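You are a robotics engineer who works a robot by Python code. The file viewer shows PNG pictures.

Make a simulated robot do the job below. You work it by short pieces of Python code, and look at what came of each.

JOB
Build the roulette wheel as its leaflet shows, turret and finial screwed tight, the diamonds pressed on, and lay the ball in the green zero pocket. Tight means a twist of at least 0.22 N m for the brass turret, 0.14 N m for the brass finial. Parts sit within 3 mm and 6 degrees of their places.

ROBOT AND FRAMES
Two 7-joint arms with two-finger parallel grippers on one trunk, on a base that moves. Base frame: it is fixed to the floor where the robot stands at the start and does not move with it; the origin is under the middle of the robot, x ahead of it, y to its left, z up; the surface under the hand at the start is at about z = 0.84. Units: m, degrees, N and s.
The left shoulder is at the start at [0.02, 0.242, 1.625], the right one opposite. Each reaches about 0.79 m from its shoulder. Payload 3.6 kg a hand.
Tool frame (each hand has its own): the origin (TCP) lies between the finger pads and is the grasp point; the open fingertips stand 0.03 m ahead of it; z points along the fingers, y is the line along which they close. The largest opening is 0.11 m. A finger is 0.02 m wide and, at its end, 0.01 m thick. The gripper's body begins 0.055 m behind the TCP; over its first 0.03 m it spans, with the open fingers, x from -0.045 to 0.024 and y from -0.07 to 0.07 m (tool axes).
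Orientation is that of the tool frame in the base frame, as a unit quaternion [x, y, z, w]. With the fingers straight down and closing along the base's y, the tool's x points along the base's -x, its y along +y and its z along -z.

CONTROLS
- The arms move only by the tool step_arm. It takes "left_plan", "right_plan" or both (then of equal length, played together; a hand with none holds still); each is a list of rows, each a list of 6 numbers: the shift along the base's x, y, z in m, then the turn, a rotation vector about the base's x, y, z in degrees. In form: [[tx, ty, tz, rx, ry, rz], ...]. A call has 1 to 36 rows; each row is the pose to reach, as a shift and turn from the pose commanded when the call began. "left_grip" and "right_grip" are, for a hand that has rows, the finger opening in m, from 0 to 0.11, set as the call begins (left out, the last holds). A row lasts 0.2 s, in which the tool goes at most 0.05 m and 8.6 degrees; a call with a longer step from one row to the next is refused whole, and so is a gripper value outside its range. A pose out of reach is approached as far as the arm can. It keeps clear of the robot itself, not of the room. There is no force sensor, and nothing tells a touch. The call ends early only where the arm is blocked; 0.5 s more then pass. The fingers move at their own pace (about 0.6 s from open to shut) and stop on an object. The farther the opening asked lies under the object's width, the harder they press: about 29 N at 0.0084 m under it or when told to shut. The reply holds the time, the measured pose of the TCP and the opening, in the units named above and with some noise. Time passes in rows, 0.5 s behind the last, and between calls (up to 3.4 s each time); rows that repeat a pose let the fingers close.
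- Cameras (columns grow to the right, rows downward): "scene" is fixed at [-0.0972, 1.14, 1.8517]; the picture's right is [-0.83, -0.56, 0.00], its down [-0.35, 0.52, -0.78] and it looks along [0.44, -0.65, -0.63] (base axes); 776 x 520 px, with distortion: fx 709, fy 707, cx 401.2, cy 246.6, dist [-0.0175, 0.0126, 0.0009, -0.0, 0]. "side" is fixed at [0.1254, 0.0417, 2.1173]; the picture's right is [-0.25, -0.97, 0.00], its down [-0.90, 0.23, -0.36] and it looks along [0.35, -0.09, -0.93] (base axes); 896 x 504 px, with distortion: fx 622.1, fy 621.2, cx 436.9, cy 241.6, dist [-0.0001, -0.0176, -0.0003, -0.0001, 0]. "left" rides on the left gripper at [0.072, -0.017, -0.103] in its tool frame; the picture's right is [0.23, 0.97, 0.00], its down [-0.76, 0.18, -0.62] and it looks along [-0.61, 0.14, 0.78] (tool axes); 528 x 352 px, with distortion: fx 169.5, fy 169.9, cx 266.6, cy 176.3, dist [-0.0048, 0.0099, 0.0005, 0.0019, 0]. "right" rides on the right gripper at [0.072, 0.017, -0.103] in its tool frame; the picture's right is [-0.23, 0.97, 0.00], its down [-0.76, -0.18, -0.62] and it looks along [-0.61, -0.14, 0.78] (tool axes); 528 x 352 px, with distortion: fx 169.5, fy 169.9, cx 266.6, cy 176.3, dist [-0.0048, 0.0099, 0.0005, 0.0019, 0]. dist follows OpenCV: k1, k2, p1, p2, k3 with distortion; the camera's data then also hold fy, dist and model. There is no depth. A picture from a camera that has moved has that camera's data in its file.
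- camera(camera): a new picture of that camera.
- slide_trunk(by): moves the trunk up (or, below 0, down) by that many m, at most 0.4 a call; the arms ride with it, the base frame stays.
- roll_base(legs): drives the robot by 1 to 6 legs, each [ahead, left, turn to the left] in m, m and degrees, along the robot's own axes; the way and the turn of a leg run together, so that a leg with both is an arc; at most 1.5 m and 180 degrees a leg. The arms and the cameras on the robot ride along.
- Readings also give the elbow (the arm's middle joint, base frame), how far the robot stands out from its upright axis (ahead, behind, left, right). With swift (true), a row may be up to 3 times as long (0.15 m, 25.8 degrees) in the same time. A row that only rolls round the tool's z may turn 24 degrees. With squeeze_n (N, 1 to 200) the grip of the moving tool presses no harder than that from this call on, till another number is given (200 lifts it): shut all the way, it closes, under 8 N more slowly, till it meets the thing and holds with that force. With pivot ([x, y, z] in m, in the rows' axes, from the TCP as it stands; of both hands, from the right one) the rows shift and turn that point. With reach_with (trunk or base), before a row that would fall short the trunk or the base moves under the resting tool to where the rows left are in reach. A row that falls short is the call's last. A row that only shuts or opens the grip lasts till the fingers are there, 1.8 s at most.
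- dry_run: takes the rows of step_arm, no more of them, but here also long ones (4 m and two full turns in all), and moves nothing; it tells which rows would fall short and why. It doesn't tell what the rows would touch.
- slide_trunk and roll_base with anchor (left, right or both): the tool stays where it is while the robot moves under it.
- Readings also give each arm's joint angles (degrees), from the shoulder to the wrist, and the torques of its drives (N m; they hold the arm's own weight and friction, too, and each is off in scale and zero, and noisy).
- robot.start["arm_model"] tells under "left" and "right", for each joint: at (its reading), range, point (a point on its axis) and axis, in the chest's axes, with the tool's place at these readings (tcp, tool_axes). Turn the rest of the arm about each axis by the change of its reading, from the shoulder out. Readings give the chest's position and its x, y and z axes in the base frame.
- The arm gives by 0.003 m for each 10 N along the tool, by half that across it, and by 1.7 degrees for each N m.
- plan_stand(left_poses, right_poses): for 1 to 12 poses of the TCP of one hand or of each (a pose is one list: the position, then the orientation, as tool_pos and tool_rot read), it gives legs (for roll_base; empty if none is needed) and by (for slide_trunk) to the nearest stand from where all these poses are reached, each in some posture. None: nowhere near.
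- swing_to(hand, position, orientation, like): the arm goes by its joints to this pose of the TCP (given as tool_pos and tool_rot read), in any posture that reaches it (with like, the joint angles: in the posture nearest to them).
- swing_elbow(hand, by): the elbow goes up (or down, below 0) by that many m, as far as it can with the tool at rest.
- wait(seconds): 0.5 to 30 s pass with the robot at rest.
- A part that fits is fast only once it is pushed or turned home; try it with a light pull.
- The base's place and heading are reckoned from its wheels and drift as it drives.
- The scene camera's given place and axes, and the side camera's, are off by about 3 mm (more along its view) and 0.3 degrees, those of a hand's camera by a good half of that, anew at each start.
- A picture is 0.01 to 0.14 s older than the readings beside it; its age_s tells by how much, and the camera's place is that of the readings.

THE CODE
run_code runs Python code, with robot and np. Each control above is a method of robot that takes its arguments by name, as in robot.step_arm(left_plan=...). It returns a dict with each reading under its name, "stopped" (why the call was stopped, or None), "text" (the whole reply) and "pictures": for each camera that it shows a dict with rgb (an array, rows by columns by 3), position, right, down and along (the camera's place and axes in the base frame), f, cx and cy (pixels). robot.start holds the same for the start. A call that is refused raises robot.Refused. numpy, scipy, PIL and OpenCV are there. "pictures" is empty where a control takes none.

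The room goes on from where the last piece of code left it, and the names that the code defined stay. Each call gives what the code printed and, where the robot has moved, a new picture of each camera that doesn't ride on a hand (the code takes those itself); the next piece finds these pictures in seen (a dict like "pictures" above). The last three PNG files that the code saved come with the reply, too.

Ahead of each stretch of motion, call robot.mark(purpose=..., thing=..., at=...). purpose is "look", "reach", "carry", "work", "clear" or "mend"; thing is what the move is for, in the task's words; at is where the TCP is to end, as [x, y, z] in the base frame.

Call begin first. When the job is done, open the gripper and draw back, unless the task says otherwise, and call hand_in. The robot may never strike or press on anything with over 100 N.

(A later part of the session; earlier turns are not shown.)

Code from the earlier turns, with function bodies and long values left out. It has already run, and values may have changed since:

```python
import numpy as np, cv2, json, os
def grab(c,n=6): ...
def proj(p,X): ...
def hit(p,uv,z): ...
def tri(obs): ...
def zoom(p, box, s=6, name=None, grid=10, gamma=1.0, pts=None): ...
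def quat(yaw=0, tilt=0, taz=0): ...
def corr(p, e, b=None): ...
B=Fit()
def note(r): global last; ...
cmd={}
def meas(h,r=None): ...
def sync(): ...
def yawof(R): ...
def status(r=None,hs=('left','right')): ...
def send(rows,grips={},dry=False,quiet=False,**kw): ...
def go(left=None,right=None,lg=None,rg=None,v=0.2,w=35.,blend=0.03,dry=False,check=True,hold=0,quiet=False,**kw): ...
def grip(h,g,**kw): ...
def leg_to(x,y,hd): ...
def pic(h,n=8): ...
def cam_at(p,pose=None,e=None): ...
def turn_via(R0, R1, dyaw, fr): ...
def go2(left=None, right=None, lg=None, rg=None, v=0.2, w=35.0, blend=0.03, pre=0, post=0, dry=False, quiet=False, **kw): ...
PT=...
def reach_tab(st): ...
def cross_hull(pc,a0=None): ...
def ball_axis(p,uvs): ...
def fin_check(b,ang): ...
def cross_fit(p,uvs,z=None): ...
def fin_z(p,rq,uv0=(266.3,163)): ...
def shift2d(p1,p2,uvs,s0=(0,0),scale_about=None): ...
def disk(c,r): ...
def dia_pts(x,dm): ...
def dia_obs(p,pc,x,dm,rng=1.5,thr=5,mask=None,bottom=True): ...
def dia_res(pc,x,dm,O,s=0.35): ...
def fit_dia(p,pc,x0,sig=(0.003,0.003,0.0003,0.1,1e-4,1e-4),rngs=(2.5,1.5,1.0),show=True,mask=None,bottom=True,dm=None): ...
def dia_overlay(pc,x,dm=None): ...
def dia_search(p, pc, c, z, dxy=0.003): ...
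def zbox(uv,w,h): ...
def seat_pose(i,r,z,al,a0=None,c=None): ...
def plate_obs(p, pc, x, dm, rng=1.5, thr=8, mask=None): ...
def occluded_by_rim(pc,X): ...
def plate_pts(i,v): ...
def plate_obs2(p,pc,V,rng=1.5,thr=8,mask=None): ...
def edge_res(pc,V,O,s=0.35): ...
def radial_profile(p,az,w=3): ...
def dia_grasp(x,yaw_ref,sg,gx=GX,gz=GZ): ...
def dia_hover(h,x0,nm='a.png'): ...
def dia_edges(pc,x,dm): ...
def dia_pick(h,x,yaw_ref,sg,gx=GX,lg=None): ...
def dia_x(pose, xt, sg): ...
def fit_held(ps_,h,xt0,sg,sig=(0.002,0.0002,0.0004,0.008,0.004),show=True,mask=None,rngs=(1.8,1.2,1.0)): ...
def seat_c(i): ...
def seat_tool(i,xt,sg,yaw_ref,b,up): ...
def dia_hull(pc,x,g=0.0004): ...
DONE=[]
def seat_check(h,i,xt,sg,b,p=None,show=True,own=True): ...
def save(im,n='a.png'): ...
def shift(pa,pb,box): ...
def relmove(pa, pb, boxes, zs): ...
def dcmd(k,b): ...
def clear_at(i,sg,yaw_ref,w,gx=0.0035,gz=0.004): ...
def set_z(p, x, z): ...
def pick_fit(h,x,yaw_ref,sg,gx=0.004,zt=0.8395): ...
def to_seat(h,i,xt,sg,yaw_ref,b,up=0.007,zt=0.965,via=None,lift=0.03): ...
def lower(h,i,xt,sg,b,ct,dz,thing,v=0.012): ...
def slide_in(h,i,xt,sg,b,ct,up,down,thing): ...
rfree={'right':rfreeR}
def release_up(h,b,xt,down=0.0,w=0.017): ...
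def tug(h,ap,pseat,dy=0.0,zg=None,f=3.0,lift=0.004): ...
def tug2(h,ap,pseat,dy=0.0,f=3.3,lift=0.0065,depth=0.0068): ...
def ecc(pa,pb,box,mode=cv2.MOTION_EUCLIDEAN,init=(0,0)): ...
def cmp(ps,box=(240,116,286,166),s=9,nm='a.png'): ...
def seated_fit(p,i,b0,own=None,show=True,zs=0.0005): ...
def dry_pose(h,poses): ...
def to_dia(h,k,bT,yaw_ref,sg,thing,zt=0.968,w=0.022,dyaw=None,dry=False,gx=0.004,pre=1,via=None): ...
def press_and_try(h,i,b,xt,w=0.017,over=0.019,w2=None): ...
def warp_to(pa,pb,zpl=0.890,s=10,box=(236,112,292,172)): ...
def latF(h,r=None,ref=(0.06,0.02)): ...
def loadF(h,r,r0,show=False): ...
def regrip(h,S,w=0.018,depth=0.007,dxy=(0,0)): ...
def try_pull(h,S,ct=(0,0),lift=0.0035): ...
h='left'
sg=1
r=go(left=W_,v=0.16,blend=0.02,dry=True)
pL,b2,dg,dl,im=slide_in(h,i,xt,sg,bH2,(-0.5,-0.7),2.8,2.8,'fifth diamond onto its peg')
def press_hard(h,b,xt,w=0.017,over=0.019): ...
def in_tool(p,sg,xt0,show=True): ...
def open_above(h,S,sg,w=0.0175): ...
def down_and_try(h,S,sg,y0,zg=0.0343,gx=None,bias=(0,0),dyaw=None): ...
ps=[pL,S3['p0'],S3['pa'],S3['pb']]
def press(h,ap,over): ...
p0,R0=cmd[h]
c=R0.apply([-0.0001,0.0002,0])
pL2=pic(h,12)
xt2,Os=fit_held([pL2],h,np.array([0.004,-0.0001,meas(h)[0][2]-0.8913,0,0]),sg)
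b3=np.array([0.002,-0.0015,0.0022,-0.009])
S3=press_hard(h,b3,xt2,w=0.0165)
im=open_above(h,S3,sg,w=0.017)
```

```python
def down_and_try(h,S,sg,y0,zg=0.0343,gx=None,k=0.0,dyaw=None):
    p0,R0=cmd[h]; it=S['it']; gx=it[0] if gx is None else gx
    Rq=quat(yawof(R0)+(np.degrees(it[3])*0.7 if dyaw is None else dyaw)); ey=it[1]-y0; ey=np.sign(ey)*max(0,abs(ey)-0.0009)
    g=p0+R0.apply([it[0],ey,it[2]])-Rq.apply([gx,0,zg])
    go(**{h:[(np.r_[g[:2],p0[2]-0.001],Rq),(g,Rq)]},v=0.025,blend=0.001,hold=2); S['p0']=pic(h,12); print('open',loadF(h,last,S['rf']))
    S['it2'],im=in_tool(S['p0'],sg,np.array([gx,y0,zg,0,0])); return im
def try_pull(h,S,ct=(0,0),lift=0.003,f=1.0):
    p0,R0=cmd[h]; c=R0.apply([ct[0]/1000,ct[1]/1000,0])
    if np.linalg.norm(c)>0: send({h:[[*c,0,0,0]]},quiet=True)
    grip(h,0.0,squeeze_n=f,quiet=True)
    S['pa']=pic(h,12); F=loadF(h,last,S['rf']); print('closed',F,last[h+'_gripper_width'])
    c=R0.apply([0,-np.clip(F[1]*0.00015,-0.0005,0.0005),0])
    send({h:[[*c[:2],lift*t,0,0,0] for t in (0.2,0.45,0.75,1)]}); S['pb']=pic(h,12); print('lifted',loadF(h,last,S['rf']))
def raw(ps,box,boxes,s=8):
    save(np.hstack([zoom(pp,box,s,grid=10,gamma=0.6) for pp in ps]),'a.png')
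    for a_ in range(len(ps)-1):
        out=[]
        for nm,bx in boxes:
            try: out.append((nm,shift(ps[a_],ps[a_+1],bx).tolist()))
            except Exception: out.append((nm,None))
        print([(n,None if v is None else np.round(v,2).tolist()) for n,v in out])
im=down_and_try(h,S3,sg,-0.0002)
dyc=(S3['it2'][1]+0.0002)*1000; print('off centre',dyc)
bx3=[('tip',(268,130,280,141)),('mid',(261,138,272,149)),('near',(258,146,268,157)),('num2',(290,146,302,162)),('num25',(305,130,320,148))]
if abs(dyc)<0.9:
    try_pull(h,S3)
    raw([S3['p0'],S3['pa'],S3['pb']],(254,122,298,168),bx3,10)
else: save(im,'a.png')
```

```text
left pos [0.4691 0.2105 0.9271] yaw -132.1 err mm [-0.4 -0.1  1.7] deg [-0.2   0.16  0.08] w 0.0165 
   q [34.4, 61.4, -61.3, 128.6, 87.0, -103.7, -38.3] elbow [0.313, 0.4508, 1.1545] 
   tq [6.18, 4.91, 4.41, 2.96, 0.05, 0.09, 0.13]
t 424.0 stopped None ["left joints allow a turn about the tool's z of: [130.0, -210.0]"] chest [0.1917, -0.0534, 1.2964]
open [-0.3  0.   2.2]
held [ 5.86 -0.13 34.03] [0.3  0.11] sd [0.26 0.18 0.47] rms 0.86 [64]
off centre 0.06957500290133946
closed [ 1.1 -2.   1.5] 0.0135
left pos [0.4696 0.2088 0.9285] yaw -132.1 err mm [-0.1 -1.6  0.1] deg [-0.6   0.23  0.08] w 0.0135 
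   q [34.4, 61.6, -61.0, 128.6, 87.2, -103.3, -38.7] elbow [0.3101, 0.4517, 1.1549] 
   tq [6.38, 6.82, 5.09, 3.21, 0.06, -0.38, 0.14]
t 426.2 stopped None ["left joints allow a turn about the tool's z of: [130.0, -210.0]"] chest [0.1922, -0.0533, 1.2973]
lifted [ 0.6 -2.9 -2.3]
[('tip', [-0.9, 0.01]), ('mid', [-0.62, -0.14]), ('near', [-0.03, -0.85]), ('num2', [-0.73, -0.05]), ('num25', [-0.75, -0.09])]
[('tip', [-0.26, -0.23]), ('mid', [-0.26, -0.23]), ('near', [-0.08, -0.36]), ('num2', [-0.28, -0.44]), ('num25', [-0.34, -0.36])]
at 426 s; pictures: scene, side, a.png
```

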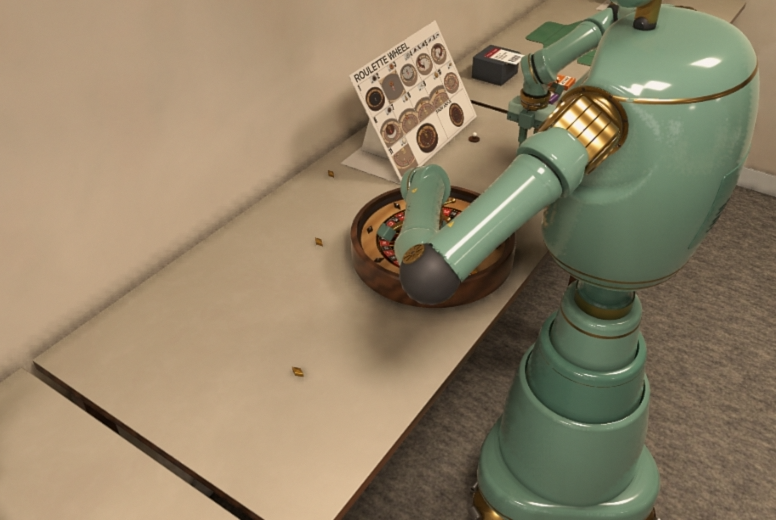

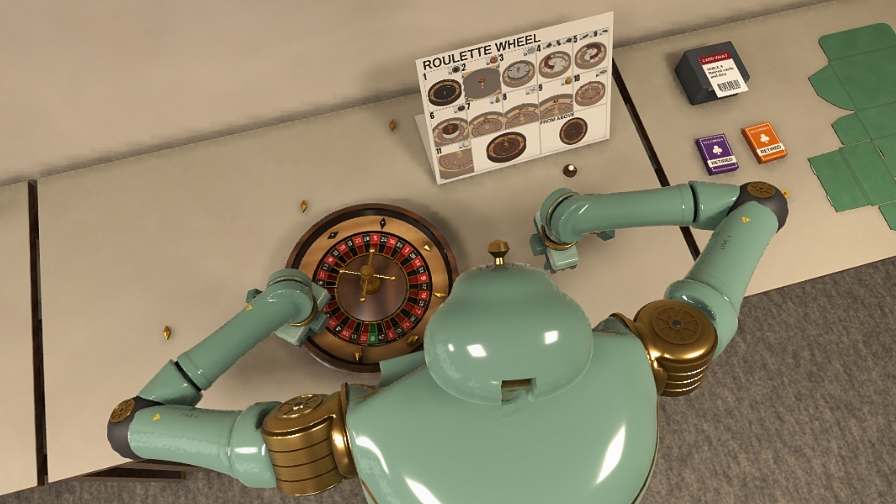

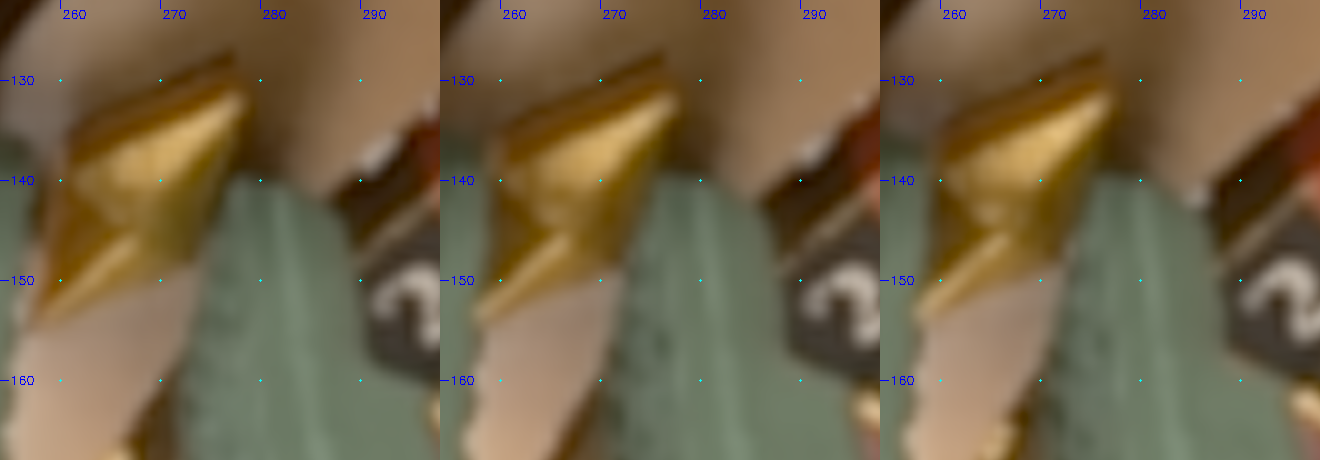

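```python
DONE.append(3); sg=1
pD,xL2,im=to_dia(h,'d3',np.array([0.0052,-0.0018,0.001,0]),-157,sg,'sixth diamond',w=0.02,gx=0.004)
save(im,'a.png')
```

```text
left pos [0.547  0.5145 0.8918] yaw -157.4 err mm [0.5 0.6 1.7] deg [-0.22  0.54  0.06] w 0.0201 
   q [32.0, 71.2, -49.0, 73.9, 101.5, -80.2, -136.5] elbow [0.2863, 0.4756, 1.1968] 
   tq [6.96, 11.86, 5.76, 0.56, -0.12, 0.15, 0.16]
t 429.4 stopped None ["left joints allow a turn about the tool's z of: [30.0, -310.0]"] chest [0.1918, -0.053, 1.2973]
dia [0.5496 0.5159 0.836 ] ang -3.4 tilt [-0. -0.] sd [0.23 0.2  0.63] [0.5 0.  0. ] rms 0.71 71
[-0.61846649  0.47828641 -2.525238  ] 0.610698063428247
at 429 s; pictures: scene, side, a.png
```

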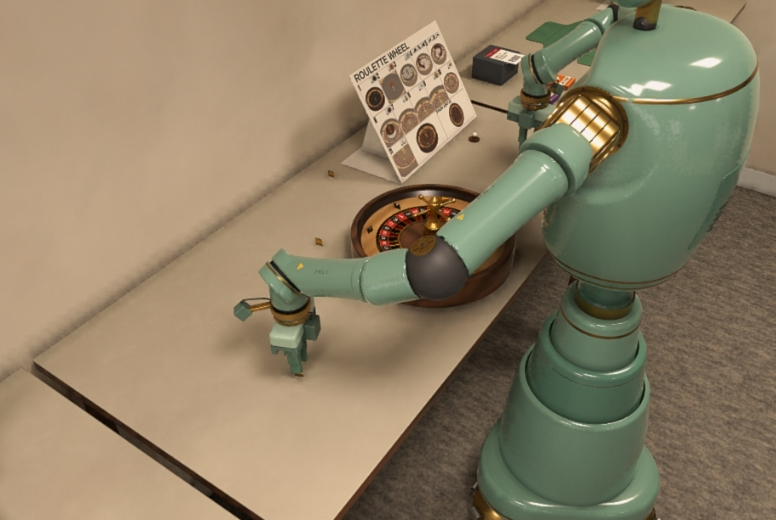

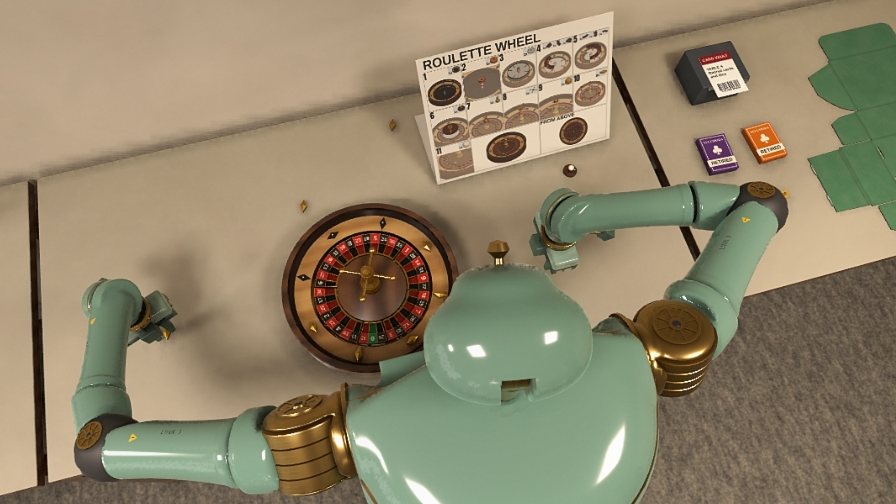

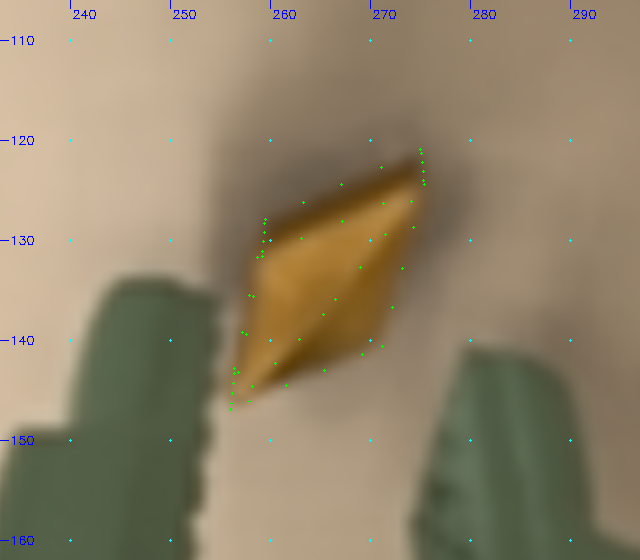

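```python
xL3=set_z(pD,xL2,0.8376)
pP,xt,im=pick_fit(h,xL3,-157,sg,gx=0.004,zt=0.8393)
save(im,'b.png'); print(xt)
assert 0.0118<last['left_gripper_width']<0.0136
i=2; bS=np.array([0.0025,-0.0015,0.0015,-0.002])
W_,tg,Rt=to_seat(h,i,xt,sg,-86,bS,up=0.007)
print([w[0].round(3) for w in W_],yawof(Rt))
robot.mark(purpose='carry',thing='sixth diamond to its peg',at=(tg-[0,0,0.007]).round(4).tolist())
go(left=W_,v=0.17,blend=0.02)
rfree[h]=last
pH,bH,dg,dl,im=seat_check(h,i,xt,sg,bS)
xtb,Os=fit_held([pH],h,xt,sg)
save(im,'a.png')
```

```text
left pos [0.548  0.5147 0.8709] yaw -156.9 err mm [ 1.5 -0.  -0.3] deg [-0.03  0.7  -0.08] w 0.013 
   q [31.5, 68.7, -49.2, 70.5, 99.9, -78.3, -138.1] elbow [0.2915, 0.4717, 1.1843] 
   tq [7.9, 11.09, 5.76, 0.31, -0.05, 0.06, 0.14]
t 431.0 stopped None ["left joints allow a turn about the tool's z of: [30.0, -310.0]"] chest [0.1919, -0.053, 1.2973]
dia [0.5498 0.5156 0.8369] ang -3.7 tilt [-0.9  0.5] sd [0.28 0.25 0.63] [0.6 0.5 0.5] rms 0.60 48
in tool [ 3.32  0.49 34.25] turn vs flush -0.3 by table z 31.40
held [ 4.380e+00 -2.000e-02  3.192e+01] [-0.3  -0.11] sd [0.23 0.14 0.37] rms 0.66 [47]
[ 4.38147888e-03 -1.65166322e-05  3.19236238e-02 -5.26325192e-03
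 -2.00449467e-03]
[array([0.547, 0.515, 0.901]), array([0.572, 0.302, 0.965]), array([0.583, 0.208, 0.967]), array([0.583, 0.208, 0.941]), array([0.583, 0.208, 0.929])] -85.41704960532348
left pos [0.582 0.208 0.93 ] yaw -85.5 err mm [-0.9 -0.3  0.9] deg [-0.49 -0.02 -0.05] w 0.013 
   q [47.9, 49.8, -62.8, 105.5, 94.2, -105.7, -2.7] elbow [0.3747, 0.4111, 1.1456] 
   tq [10.1, 4.18, 6.2, 2.84, 0.04, 0.06, 0.1]
t 434.6 stopped None ["left joints allow a turn about the tool's z of: [170.0, -170.0]"] chest [0.1918, -0.0531, 1.2973]
b [ 3.75 -2.68  1.49 -1.58] rotor -177.0 tilt [-0.16  0.06] 
  diamond-seat global [ 1.17 -1.25  6.98] local [ 1.17 -1.28] n 18 sd [0.15 0.16] | tool axes: global [-1.34  1.06] local [-1.37  1.07] yaw 0.0
held [ 4.31 -0.23 32.  ] [-0.17 -0.09] sd [0.23 0.14 0.38] rms 0.67 [46]
at 435 s; pictures: scene, side, b.png, a.png
```

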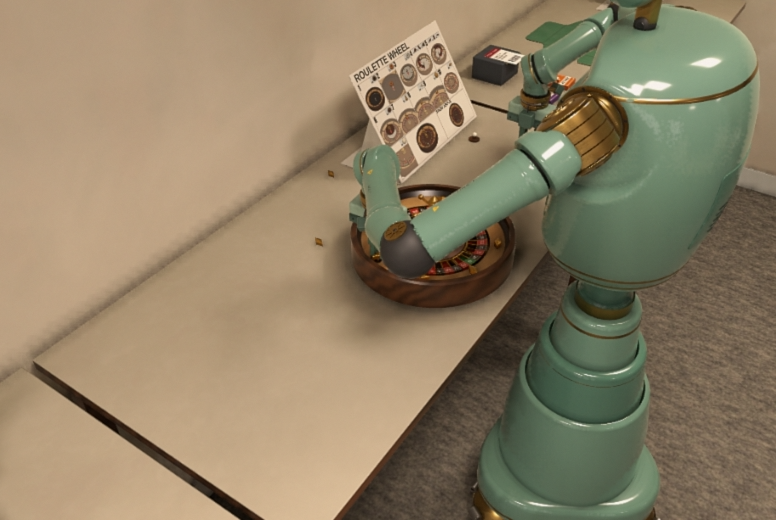

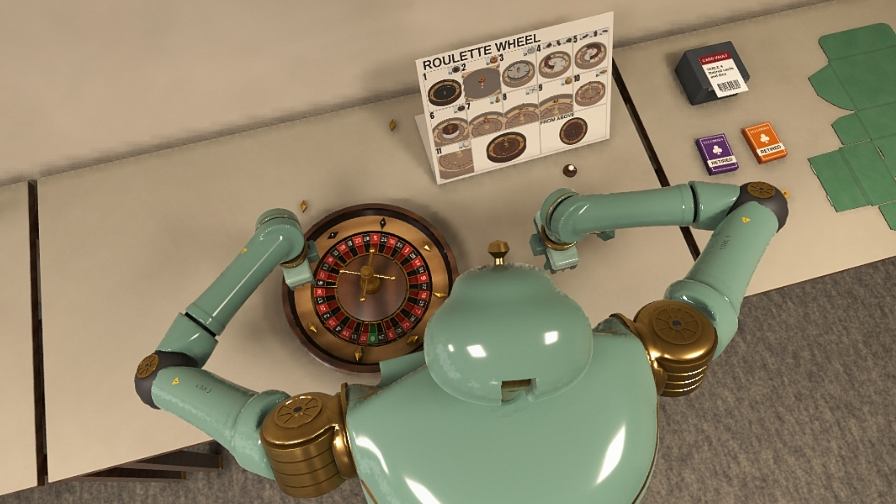

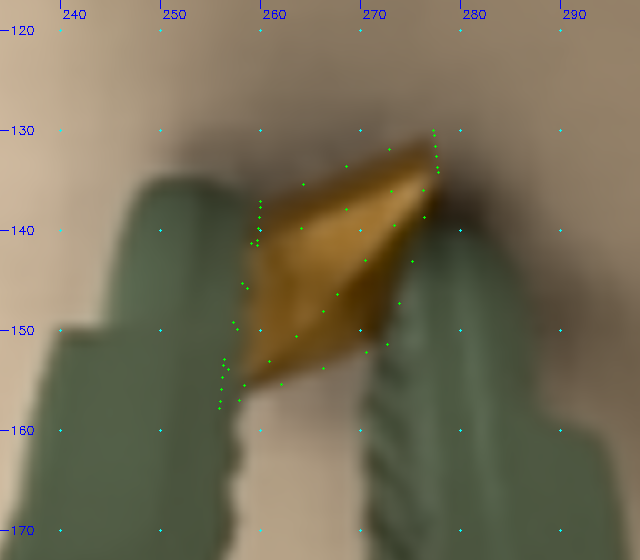

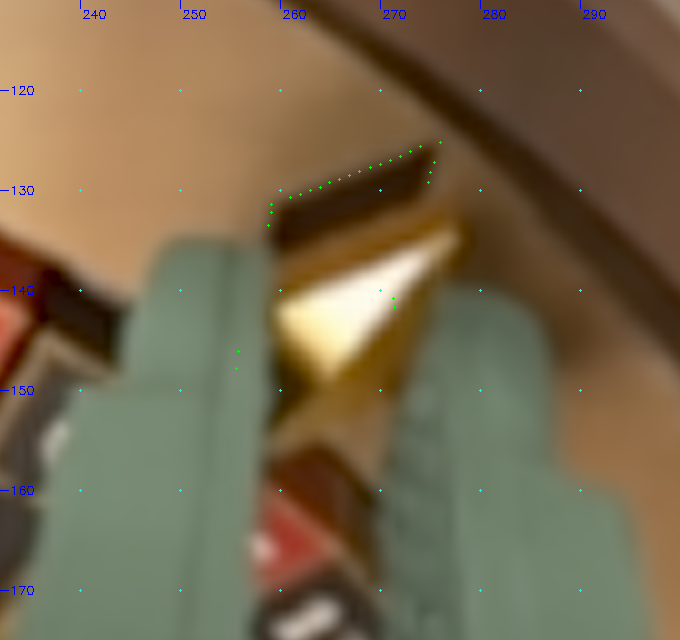

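```python
xt[0]=0.0041; xt[1]=-0.0001; xt[2]=0.0325
pL,b2,dg,dl,im=lower(h,i,xt,sg,bH,(1.05,-0.6),6.0,'sixth diamond onto its peg')
save(im,'a.png'); print(loadF(h,last,rfree[h]))
```

```text
left pos [0.5821 0.2095 0.9249] yaw -85.5 err mm [-0.1  0.2  1.8] deg [-0.33  0.15 -0.05] w 0.013 
   q [47.3, 49.7, -62.8, 104.9, 93.3, -104.9, -3.5] elbow [0.3778, 0.4114, 1.1436] 
   tq [9.79, 3.15, 6.37, 2.2, -0.24, 0.2, 0.1]
t 435.9 stopped None ["left joints allow a turn about the tool's z of: [170.0, -170.0]"] chest [0.1917, -0.0531, 1.2973]
err change [0.78197904 0.50129855 0.9       ] force [ 2.4 -0.7 -2.9]
b [ 3.78 -1.84  2.43 -1.75] rotor -176.8 tilt [-0.11  0.02] 
  diamond-seat global [0.49 0.32 1.35] local [0.65 0.12] n 1 sd [0.65 0.55] | tool axes: global [0.28 0.51] local [0.07 0.65] yaw 0.0
[-0.7  2.2  2.6]
at 436 s; pictures: scene, side, a.png
```

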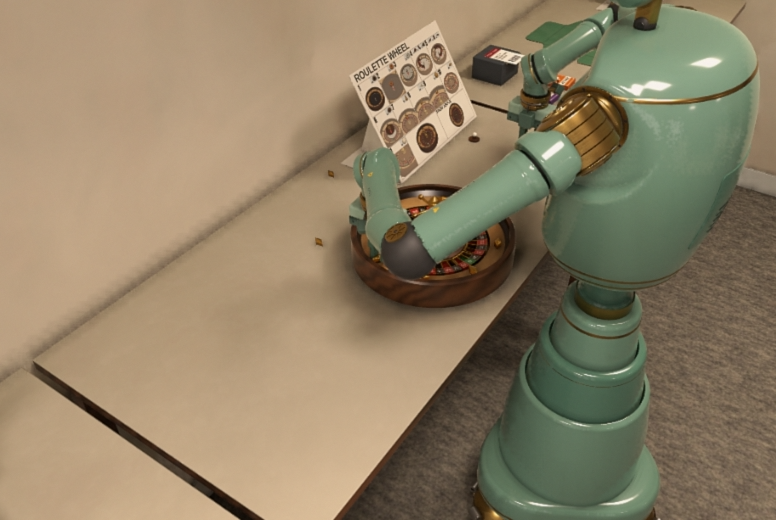

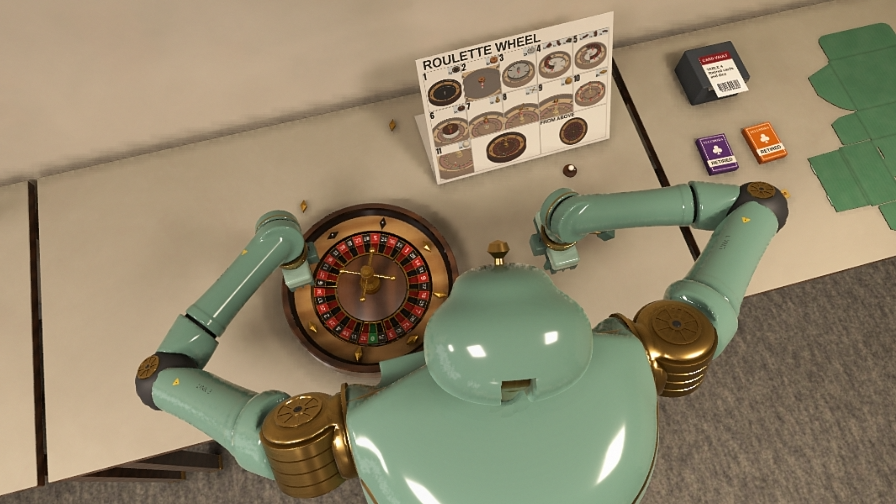

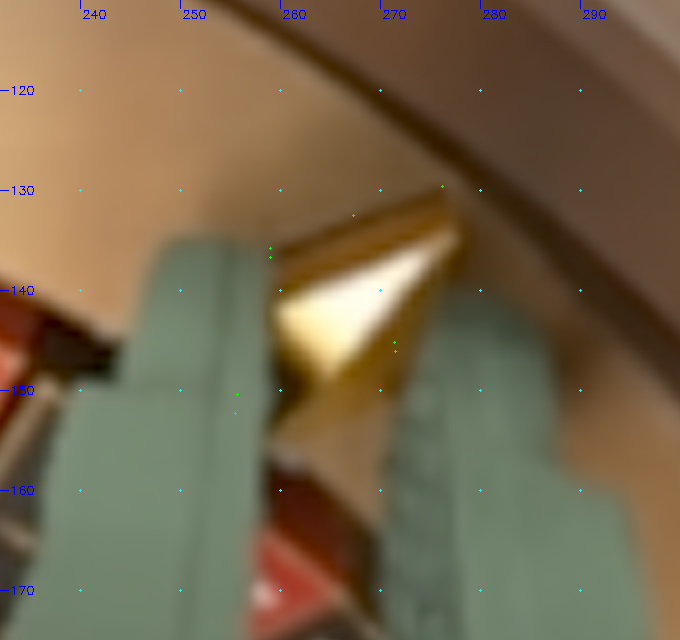

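```python
xt[2]=0.0332; xt[0]=0.0038
S2=press_hard(h,b2-[0,0,0.0006,0],xt,w=0.0175)
im=open_above(h,S2,sg,w=0.018)
save(im,'a.png')
```

```text
left pos [0.5819 0.2138 0.9339] yaw -85.5 err mm [ 0.1  0.7 22.2] deg [-0.4  -0.1  -0.05] w 0.0005 
   q [48.2, 50.9, -62.7, 105.9, 94.8, -105.6, -3.3] elbow [0.372, 0.4158, 1.1489] 
   tq [9.4, 3.29, 5.94, 1.27, -0.52, -0.08, 0.13]
t 440.6 stopped stopped in row 12 (left hand): the arm was blocked; the commanded pose is now the measured one ["left joints allow a turn about the tool's z of: [160.0, -170.0]", 'stopped in row 12 (left hand): the arm was blocked; the commanded pose is now the measured one'] chest [0.1908, -0.0528, 1.2973]
!!! SHORT
re-synced
force [0.6 2.8 4.2]
top at [0.5819 0.2138 0.9339] blocked True
left pos [0.584  0.2107 0.9329] yaw -85.4 err mm [ 1.9  1.2 -3. ] deg [-0.31 -0.34  0.04] w 0.0186 
   q [48.3, 50.0, -62.9, 105.5, 94.2, -105.7, -2.9] elbow [0.3783, 0.4121, 1.1502] 
   tq [10.36, 4.18, 6.26, 2.86, -0.02, 0.06, 0.12]
t 441.6 stopped None ["left joints allow a turn about the tool's z of: [170.0, -170.0]"] chest [0.1923, -0.0534, 1.2964]
held [ 6.34 -0.7  41.22] [-0.14  0.07] sd [0.24 0.17 0.48] rms 1.00 [55]
at 442 s; pictures: scene, side, a.png
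```

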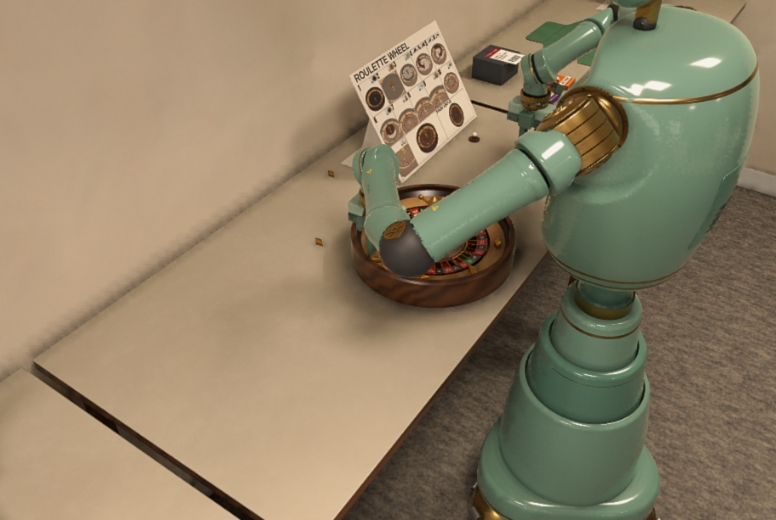

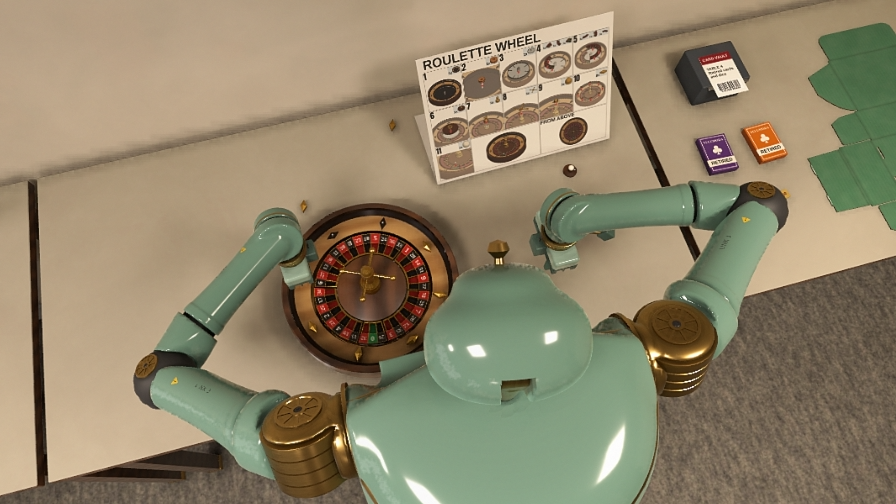

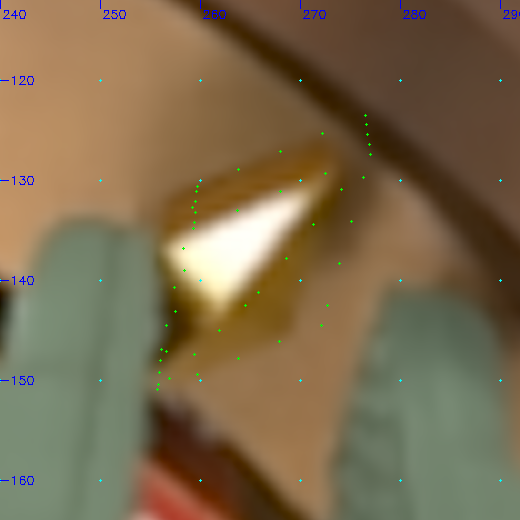

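```python
p=S2['pU']; xt_,Os=fit_held([p],h,np.array([0.0045,-0.0035,0.0412,0,0]),sg,sig=(0.002,0.002,0.0005,0.03,0.003),rngs=(1.5,1.2,1.0,1.0))
x=dia_x(p['cmd'],xt_,sg); uv=proj(cam_at(p),x[None,:3]+[0,0,0.005])[0]
save(zoom(p,zbox(uv,26,26),10,grid=10,gamma=0.65,pts=dia_overlay(cam_at(p),x)[::2]),'a.png'); S2['it']=xt_
```

```text
held [ 4.47 -3.19 41.11] [-0.07  0.1 ] sd [0.24 0.14 0.48] rms 0.76 [65]
at 442 s; pictures: a.png
```

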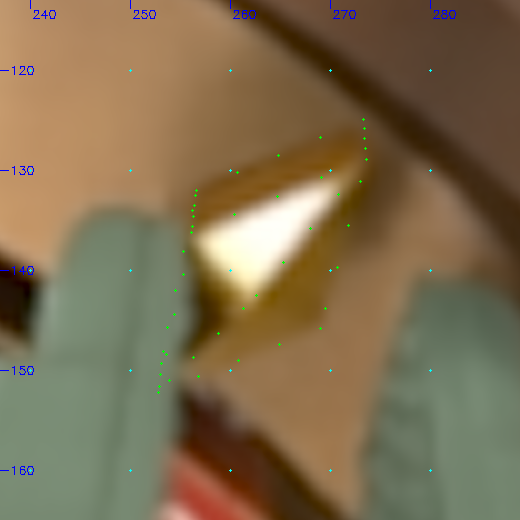

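```python
im=down_and_try(h,S2,sg,-0.0002)
dyc=(S2['it2'][1]+0.0002)*1000; print('off centre',dyc)
save(im,'b.png')
bx2=[('tip',(268,128,280,141)),('mid',(260,136,272,149)),('ring',(236,136,246,150)),('num',(258,160,268,174)),('rim',(282,118,310,150))]
if abs(dyc)<0.9:
    try_pull(h,S2,ct=(0,0))
    raw([S2['p0'],S2['pa'],S2['pb']],(250,120,292,172),bx2,10)
```

```text
left pos [0.5818 0.2087 0.9256] yaw -85.4 err mm [ 1.8 -0.6 -3.5] deg [-0.31 -0.34  0.09] w 0.0186 
   q [47.6, 49.8, -63.0, 105.1, 93.1, -104.8, -3.4] elbow [0.3766, 0.4103, 1.1429] 
   tq [9.78, 4.07, 6.13, 2.68, -0.06, 0.07, 0.13]
t 442.9 stopped None ["left joints allow a turn about the tool's z of: [170.0, -170.0]"] chest [0.1923, -0.0534, 1.2964]
open [-0.2  0.7  0.7]
held [ 5.09 -2.04 34.29] [-0.67  0.11] sd [0.24 0.14 0.47] rms 0.84 [74]
off centre -1.8414149790209529
at 443 s; pictures: scene, side, b.png
```

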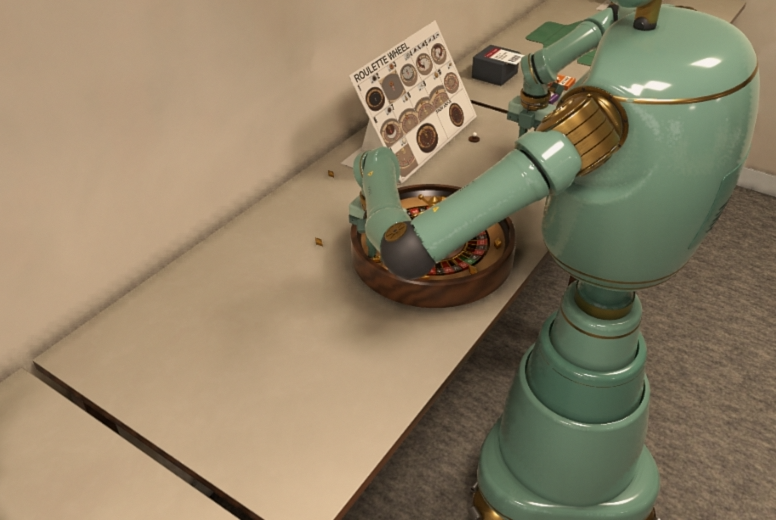

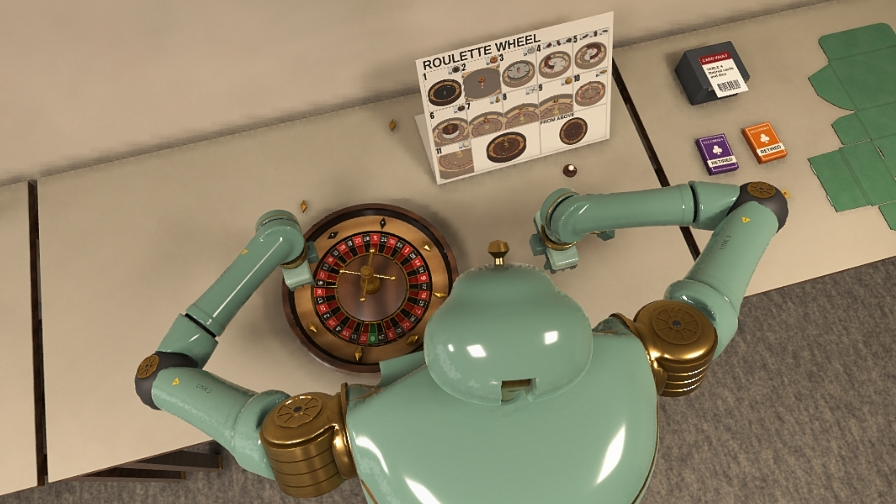

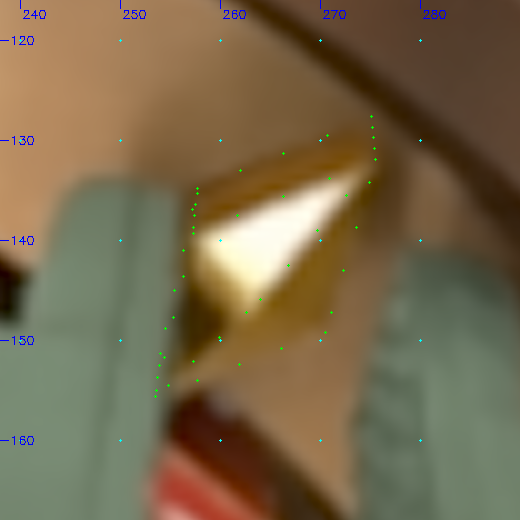

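```python
p0,R0=cmd[h]; c=R0.apply([0,-0.0013,0]); send({h:[[*c,0,0,0]]*2},quiet=True); S2['p0']=pic(h,12)
S2['it2'],im=in_tool(S2['p0'],sg,np.array([0.005,-0.0005,0.0343,0,0])); dyc=(S2['it2'][1]+0.0002)*1000; print('off centre',dyc)
save(im,'b.png')
if abs(dyc)<0.9:
    try_pull(h,S2,ct=(0,0))
    raw([S2['p0'],S2['pa'],S2['pb']],(250,120,292,172),bx2,10)
```

```text
held [ 5.24  0.21 34.65] [-0.48  0.11] sd [0.25 0.16 0.48] rms 0.90 [67]
off centre 0.41231685745529933
closed [ 1.   0.8 -0.5] 0.0134
left pos [0.5819 0.21   0.929 ] yaw -85.4 err mm [ 3.3  0.8 -3.1] deg [ 0.17 -0.16  0.09] w 0.0134 
   q [47.9, 50.2, -63.2, 105.8, 93.7, -105.5, -2.6] elbow [0.3733, 0.4143, 1.1438] 
   tq [9.88, 4.0, 5.82, 3.02, 0.22, 0.04, 0.17]
t 446.0 stopped None ["left joints allow a turn about the tool's z of: [170.0, -170.0]"] chest [0.1925, -0.0534, 1.2964]
lifted [-0.1 -1.  -0.5]
[('tip', [-0.45, 0.41]), ('mid', [-0.05, 0.1]), ('ring', [2.54, 1.6]), ('num', [-0.21, 0.49]), ('rim', [-2.06, -0.91])]
[('tip', [-0.49, -0.84]), ('mid', [0.12, -1.25]), ('ring', [0.23, -1.03]), ('num', [-0.1, -1.24]), ('rim', [-0.65, -0.89])]
at 446 s; pictures: scene, side, b.png, a.png
```

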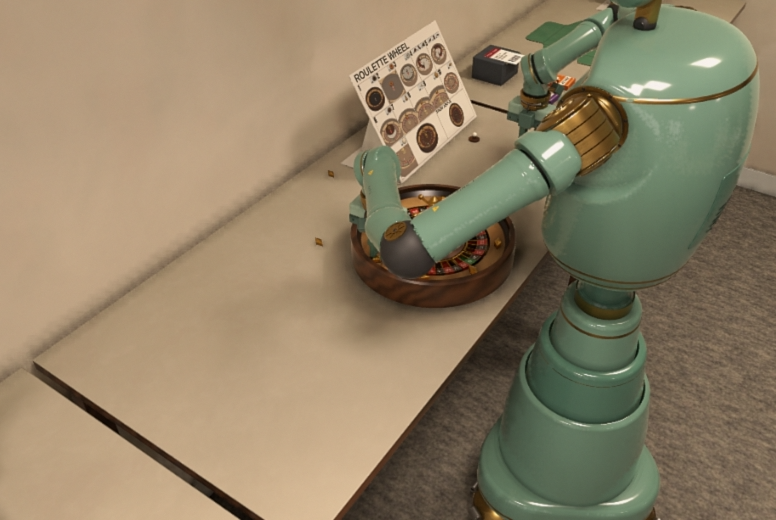

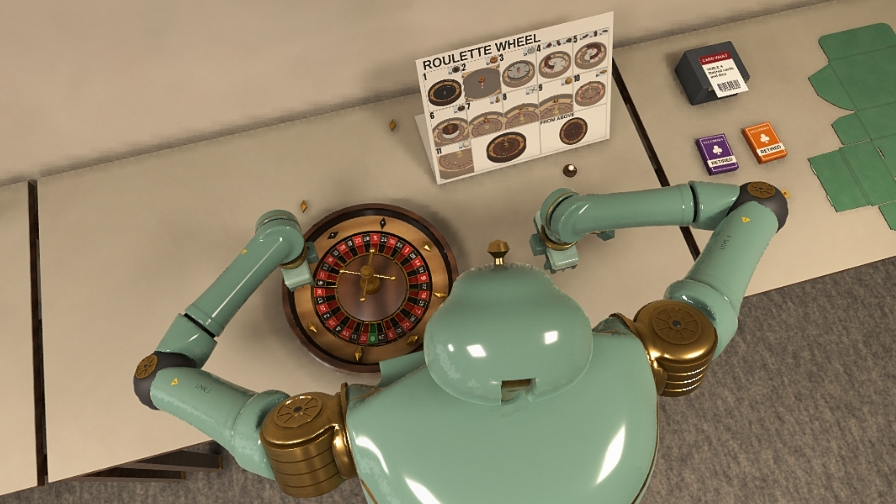

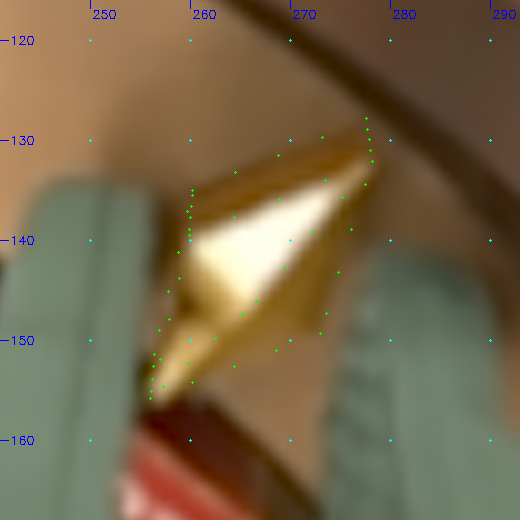

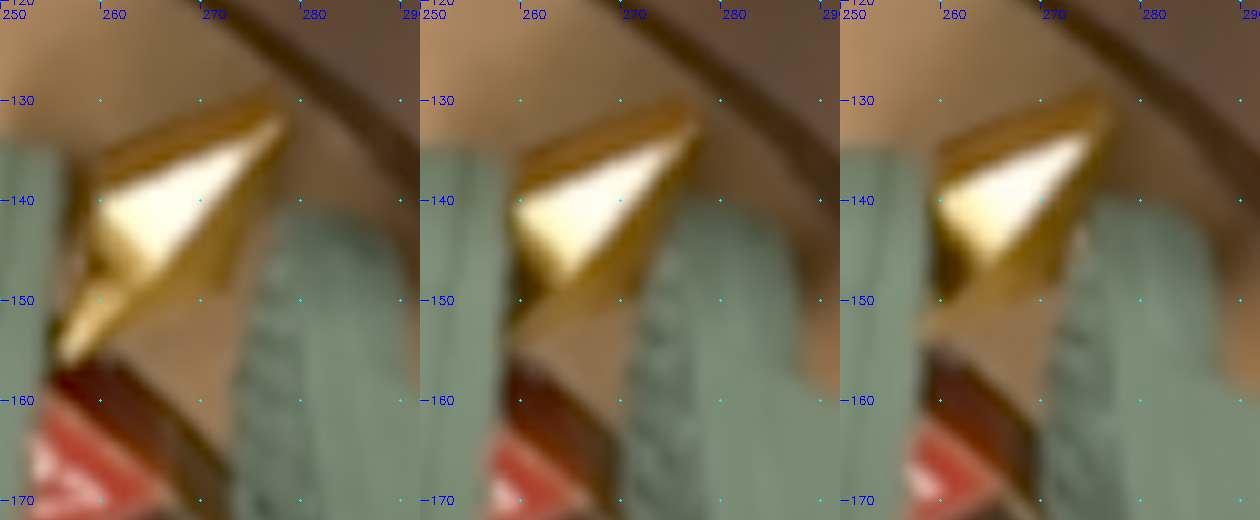

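```python
DONE.append(2)
ps=grab('side',16); pc_=grab('scene',16)
save(zoom(pc_,(320,60,420,195),7,grid=10,gamma=0.9),'a.png')
save(zoom(ps,(380,45,470,195),7,grid=10,gamma=0.9),'b.png')
```

```text
at 446 s; pictures: a.png, b.png
```

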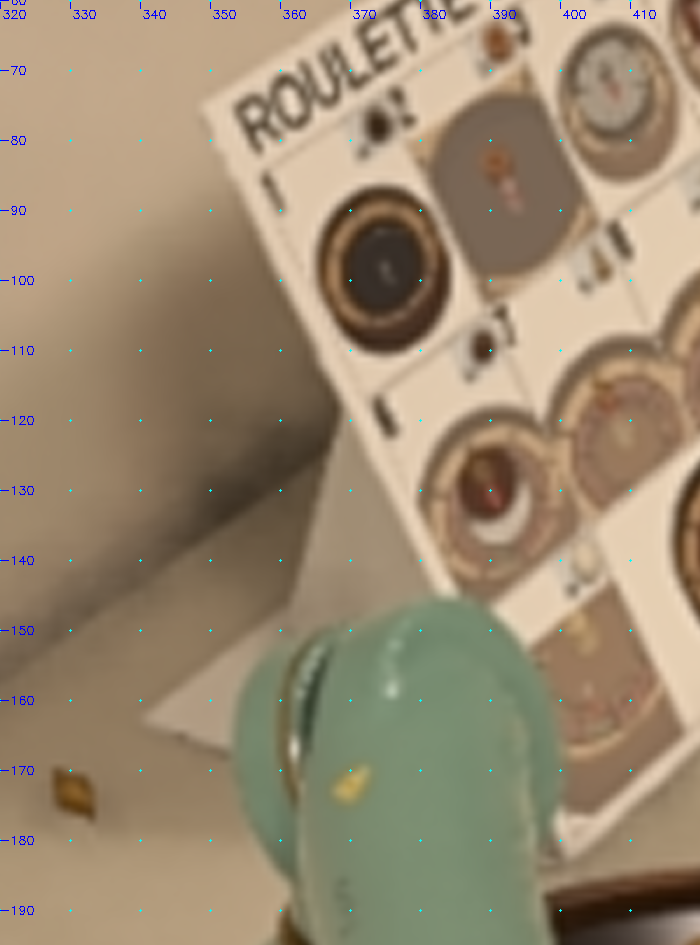

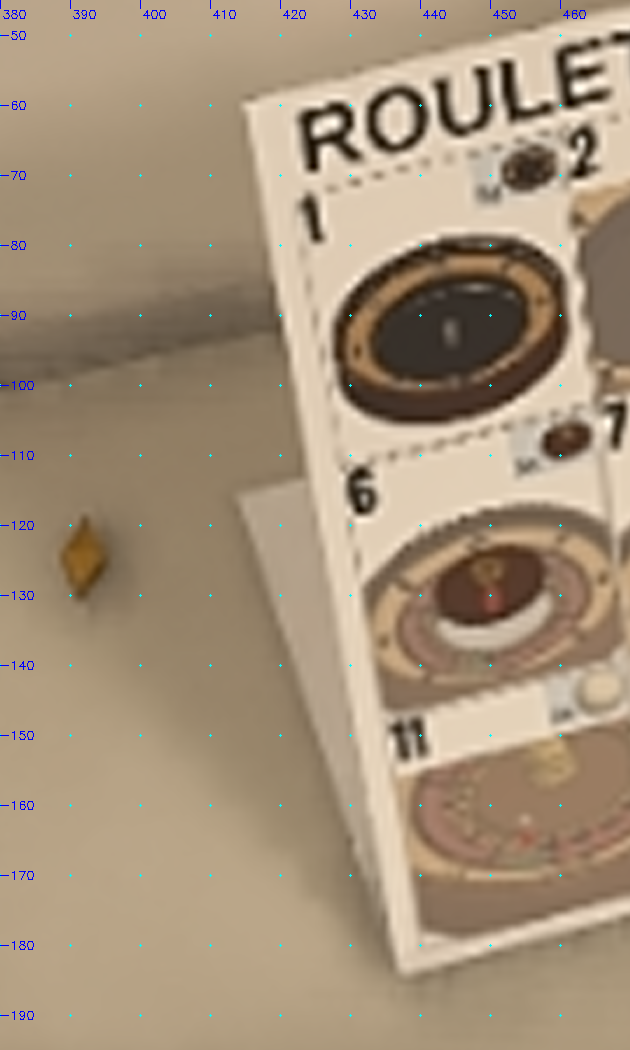

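```python
cs=corr(pc_,B.v['scene']); cd=corr(ps,B.v['side'])
for nm,a,b_ in [('top left',(348.7,74.5),(414.6,59.5)),('bottom left',(400.5,183),(437.3,184.3)),('base back',(340.3,162.8),(413.6,115.5)),('d1',(330.5,173.3),(391.8,124.8))]:
    X,res=tri([(cs,np.array(a)),(cd,np.array(b_))]); print(nm,X.round(4),res)
print('table/wall',hit(cd,np.array([400.,96.5]),0.8395),hit(cs,np.array([350.,133.]),0.8395))
print('prop back foot',hit(cs,np.array([357.,162.]),0.842))
for st in [(0.195,-0.25,-45),(0.2,-0.2,-40),(0.2,-0.15,-30),(0.2,-0.22,-35)]: reach_tab(st)
print(PT)
```

```text
top left [ 0.8926 -0.1098  1.1071] [array([0.04, 0.03]), array([-0.03, -0.05])]
bottom left [ 0.7459 -0.1164  0.8438] [array([0.41, 0.22]), array([-0.26, -0.46])]
base back [ 0.9353 -0.1086  0.8435] [array([-0.18, -0.11]), array([0.11, 0.21])]
d1 [ 0.9234 -0.0523  0.8445] [array([-0.02, -0.01]), array([0.01, 0.02])]
table/wall [ 0.99899175 -0.08996548  0.8395    ] [ 1.01318899 -0.25520639  0.8395    ]
prop back foot [ 0.90149513 -0.13822579  0.842     ]
(0.195, -0.25, -45) left {'cross': 0.386, 'finial': 0.574, 'ball': 0.509, 'd1': 0.593, 'd2': 0.533, 'd4': 0.588, 'd5': 0.3, 'd6': 0.375, 'd7': 0.471, 'd8': 0.546, 'top': 0.25, 'green': 0.281, 's0': 0.355, 's1': 0.405, 's2': 0.409, 's3': 0.367, 's4': 0.292, 's5': 0.218, 's6': 0.209, 's7': 0.276}
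(0.195, -0.25, -45) right {'d5': 0.498, 'd6': 0.518, 'd7': 0.528, 'd8': 0.57, 's5': 0.613, 's6': 0.611}
   from base axis {'s3': 0.54, 's4': 0.435, 's5': 0.343, 's6': 0.345, 'green': 0.429, 'd5': 0.253}
(0.2, -0.2, -40) left {'cross': 0.427, 'finial': 0.631, 'ball': 0.558, 'd1': 0.6, 'd2': 0.509, 'd3': 0.618, 'd4': 0.532, 'd5': 0.345, 'd6': 0.427, 'd7': 0.529, 'd8': 0.605, 'top': 0.216, 'green': 0.243, 's0': 0.346, 's1': 0.379, 's2': 0.368, 's3': 0.318, 's4': 0.245, 's5': 0.191, 's6': 0.21, 's7': 0.281}
(0.2, -0.2, -40) right {'cross': 0.631, 'd5': 0.468, 'd6': 0.494, 'd7': 0.513, 'd8': 0.56, 's5': 0.573, 's6': 0.572}
   from base axis {'s3': 0.495, 's4': 0.389, 's5': 0.301, 's6': 0.315, 'green': 0.386, 'd5': 0.257}
(0.2, -0.15, -30) left {'cross': 0.494, 'ball': 0.633, 'd1': 0.638, 'd2': 0.508, 'd3': 0.563, 'd4': 0.475, 'd5': 0.41, 'd6': 0.5, 'd7': 0.605, 'top': 0.218, 'green': 0.227, 's0': 0.371, 's1': 0.379, 's2': 0.345, 's3': 0.279, 's4': 0.209, 's5': 0.192, 's6': 0.248, 's7': 0.321}
(0.2, -0.15, -30) right {'cross': 0.592, 'finial': 0.622, 'd5': 0.431, 'd6': 0.461, 'd7': 0.487, 'd8': 0.538, 'top': 0.633, 'green': 0.615, 's4': 0.615, 's5': 0.53, 's6': 0.528, 's7': 0.611}
   from base axis {'s3': 0.455, 's4': 0.347, 's5': 0.266, 's6': 0.294, 'green': 0.349, 'd5': 0.275}
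(0.2, -0.22, -35) left {'cross': 0.433, 'finial': 0.634, 'ball': 0.564, 'd1': 0.614, 'd2': 0.523, 'd3': 0.628, 'd4': 0.54, 'd5': 0.345, 'd6': 0.428, 'd7': 0.529, 'd8': 0.605, 'top': 0.231, 'green': 0.251, 's0': 0.36, 's1': 0.393, 's2': 0.381, 's3': 0.327, 's4': 0.251, 's5': 0.195, 's6': 0.218, 's7': 0.293}
(0.2, -0.22, -35) right {'cross': 0.622, 'finial': 0.625, 'd5': 0.463, 'd6': 0.482, 'd7': 0.493, 'd8': 0.537, 's5': 0.586, 's6': 0.579}
   from base axis {'s3': 0.512, 's4': 0.406, 's5': 0.317, 's6': 0.325, 'green': 0.402, 'd5': 0.252}
{'cross': (0.634, -0.273, 0.872), 'finial': (0.649, -0.548, 0.875), 'ball': (0.704, -0.42, 0.883), 'd1': (0.925, -0.0535, 0.871), 'd2': (0.7695, 0.188, 0.871), 'd3': (0.556, 0.5135, 0.871), 'd4': (0.4845, 0.436, 0.871), 'd5': (0.447, -0.272, 0.871), 'd6': (0.496, -0.365, 0.871), 'd7': (0.511, -0.483, 0.871), 'd8': (0.545, -0.56, 0.871), 'top': (0.5313, 0.0797, 1.005), 'green': (0.446, 0.098, 0.91), 's0': (np.float64(0.6625742579019276), np.float64(0.025914425750500653), 0.923), 's1': (np.float64(0.6622416290832146), np.float64(0.13449596377885556), 0.923), 's2': (np.float64(0.5852276831383698), np.float64(0.21103950153704026), 0.923), 's3': (np.float64(0.47664614511001485), np.float64(0.2107068727183273), 0.923), 's4': (np.float64(0.4001026073518302), np.float64(0.13369292677348252), 0.923), 's5': (np.float64(0.4004352361705431), np.float64(0.02511138874512761), 0.923), 's6': (np.float64(0.47744918211538784), np.float64(-0.051432149013057094), 0.923), 's7': (np.float64(0.5860307201437428), np.float64(-0.05109952019434416), 0.923)}
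at 446 s; pictures: none, as the robot has not moved
```

```python
p0,R0=cmd[h]; Re=quat(-42); dy=(yawof(Re)-yawof(R0)+180)%360-180
end=np.array([0.745,0.188,0.972])
W_=[(p0+[0,0,0.016],R0),(np.r_[p0[0]+0.008,p0[1],0.972],turn_via(R0,Re,dy,0.1)),(end,Re)]
robot.mark(purpose='reach',thing='seventh diamond',at=[0.769,0.187,0.873])
go2(left=W_,lg=0.021,v=0.2,w=45,blend=0.02,pre=1,squeeze_n=200)
leg=leg_to(0.195,-0.25,-45); print(leg,last['robot x, y, heading'])
r=note(robot.roll_base(legs=[leg],anchor='left')); sync(); status(); print(r['robot x, y, heading'])
```

```text
Traceback (most recent call last):
  File "code270", line 5, in <module>
    go2(left=W_,lg=0.021,v=0.2,w=45,blend=0.02,pre=1,squeeze_n=200)
    ~~~^^^^^^^^^^^^^^^^^^^^^^^^^^^^^^^^^^^^^^^^^^^^^^^^^^^^^^^^^^^^
  File "code138", line 10, in go2
    return send(rows,{'left':lg,'right':rg},quiet=quiet,**kw)
  File "code20", line 62, in send
    r=note(robot.step_arm(**a,**kw))
           ~~~~~~~~~~~~~~^^^^^^^^^^
Refused: row 4 steps farther than a row can; nothing moved
at 446 s; pictures: scene, side
```

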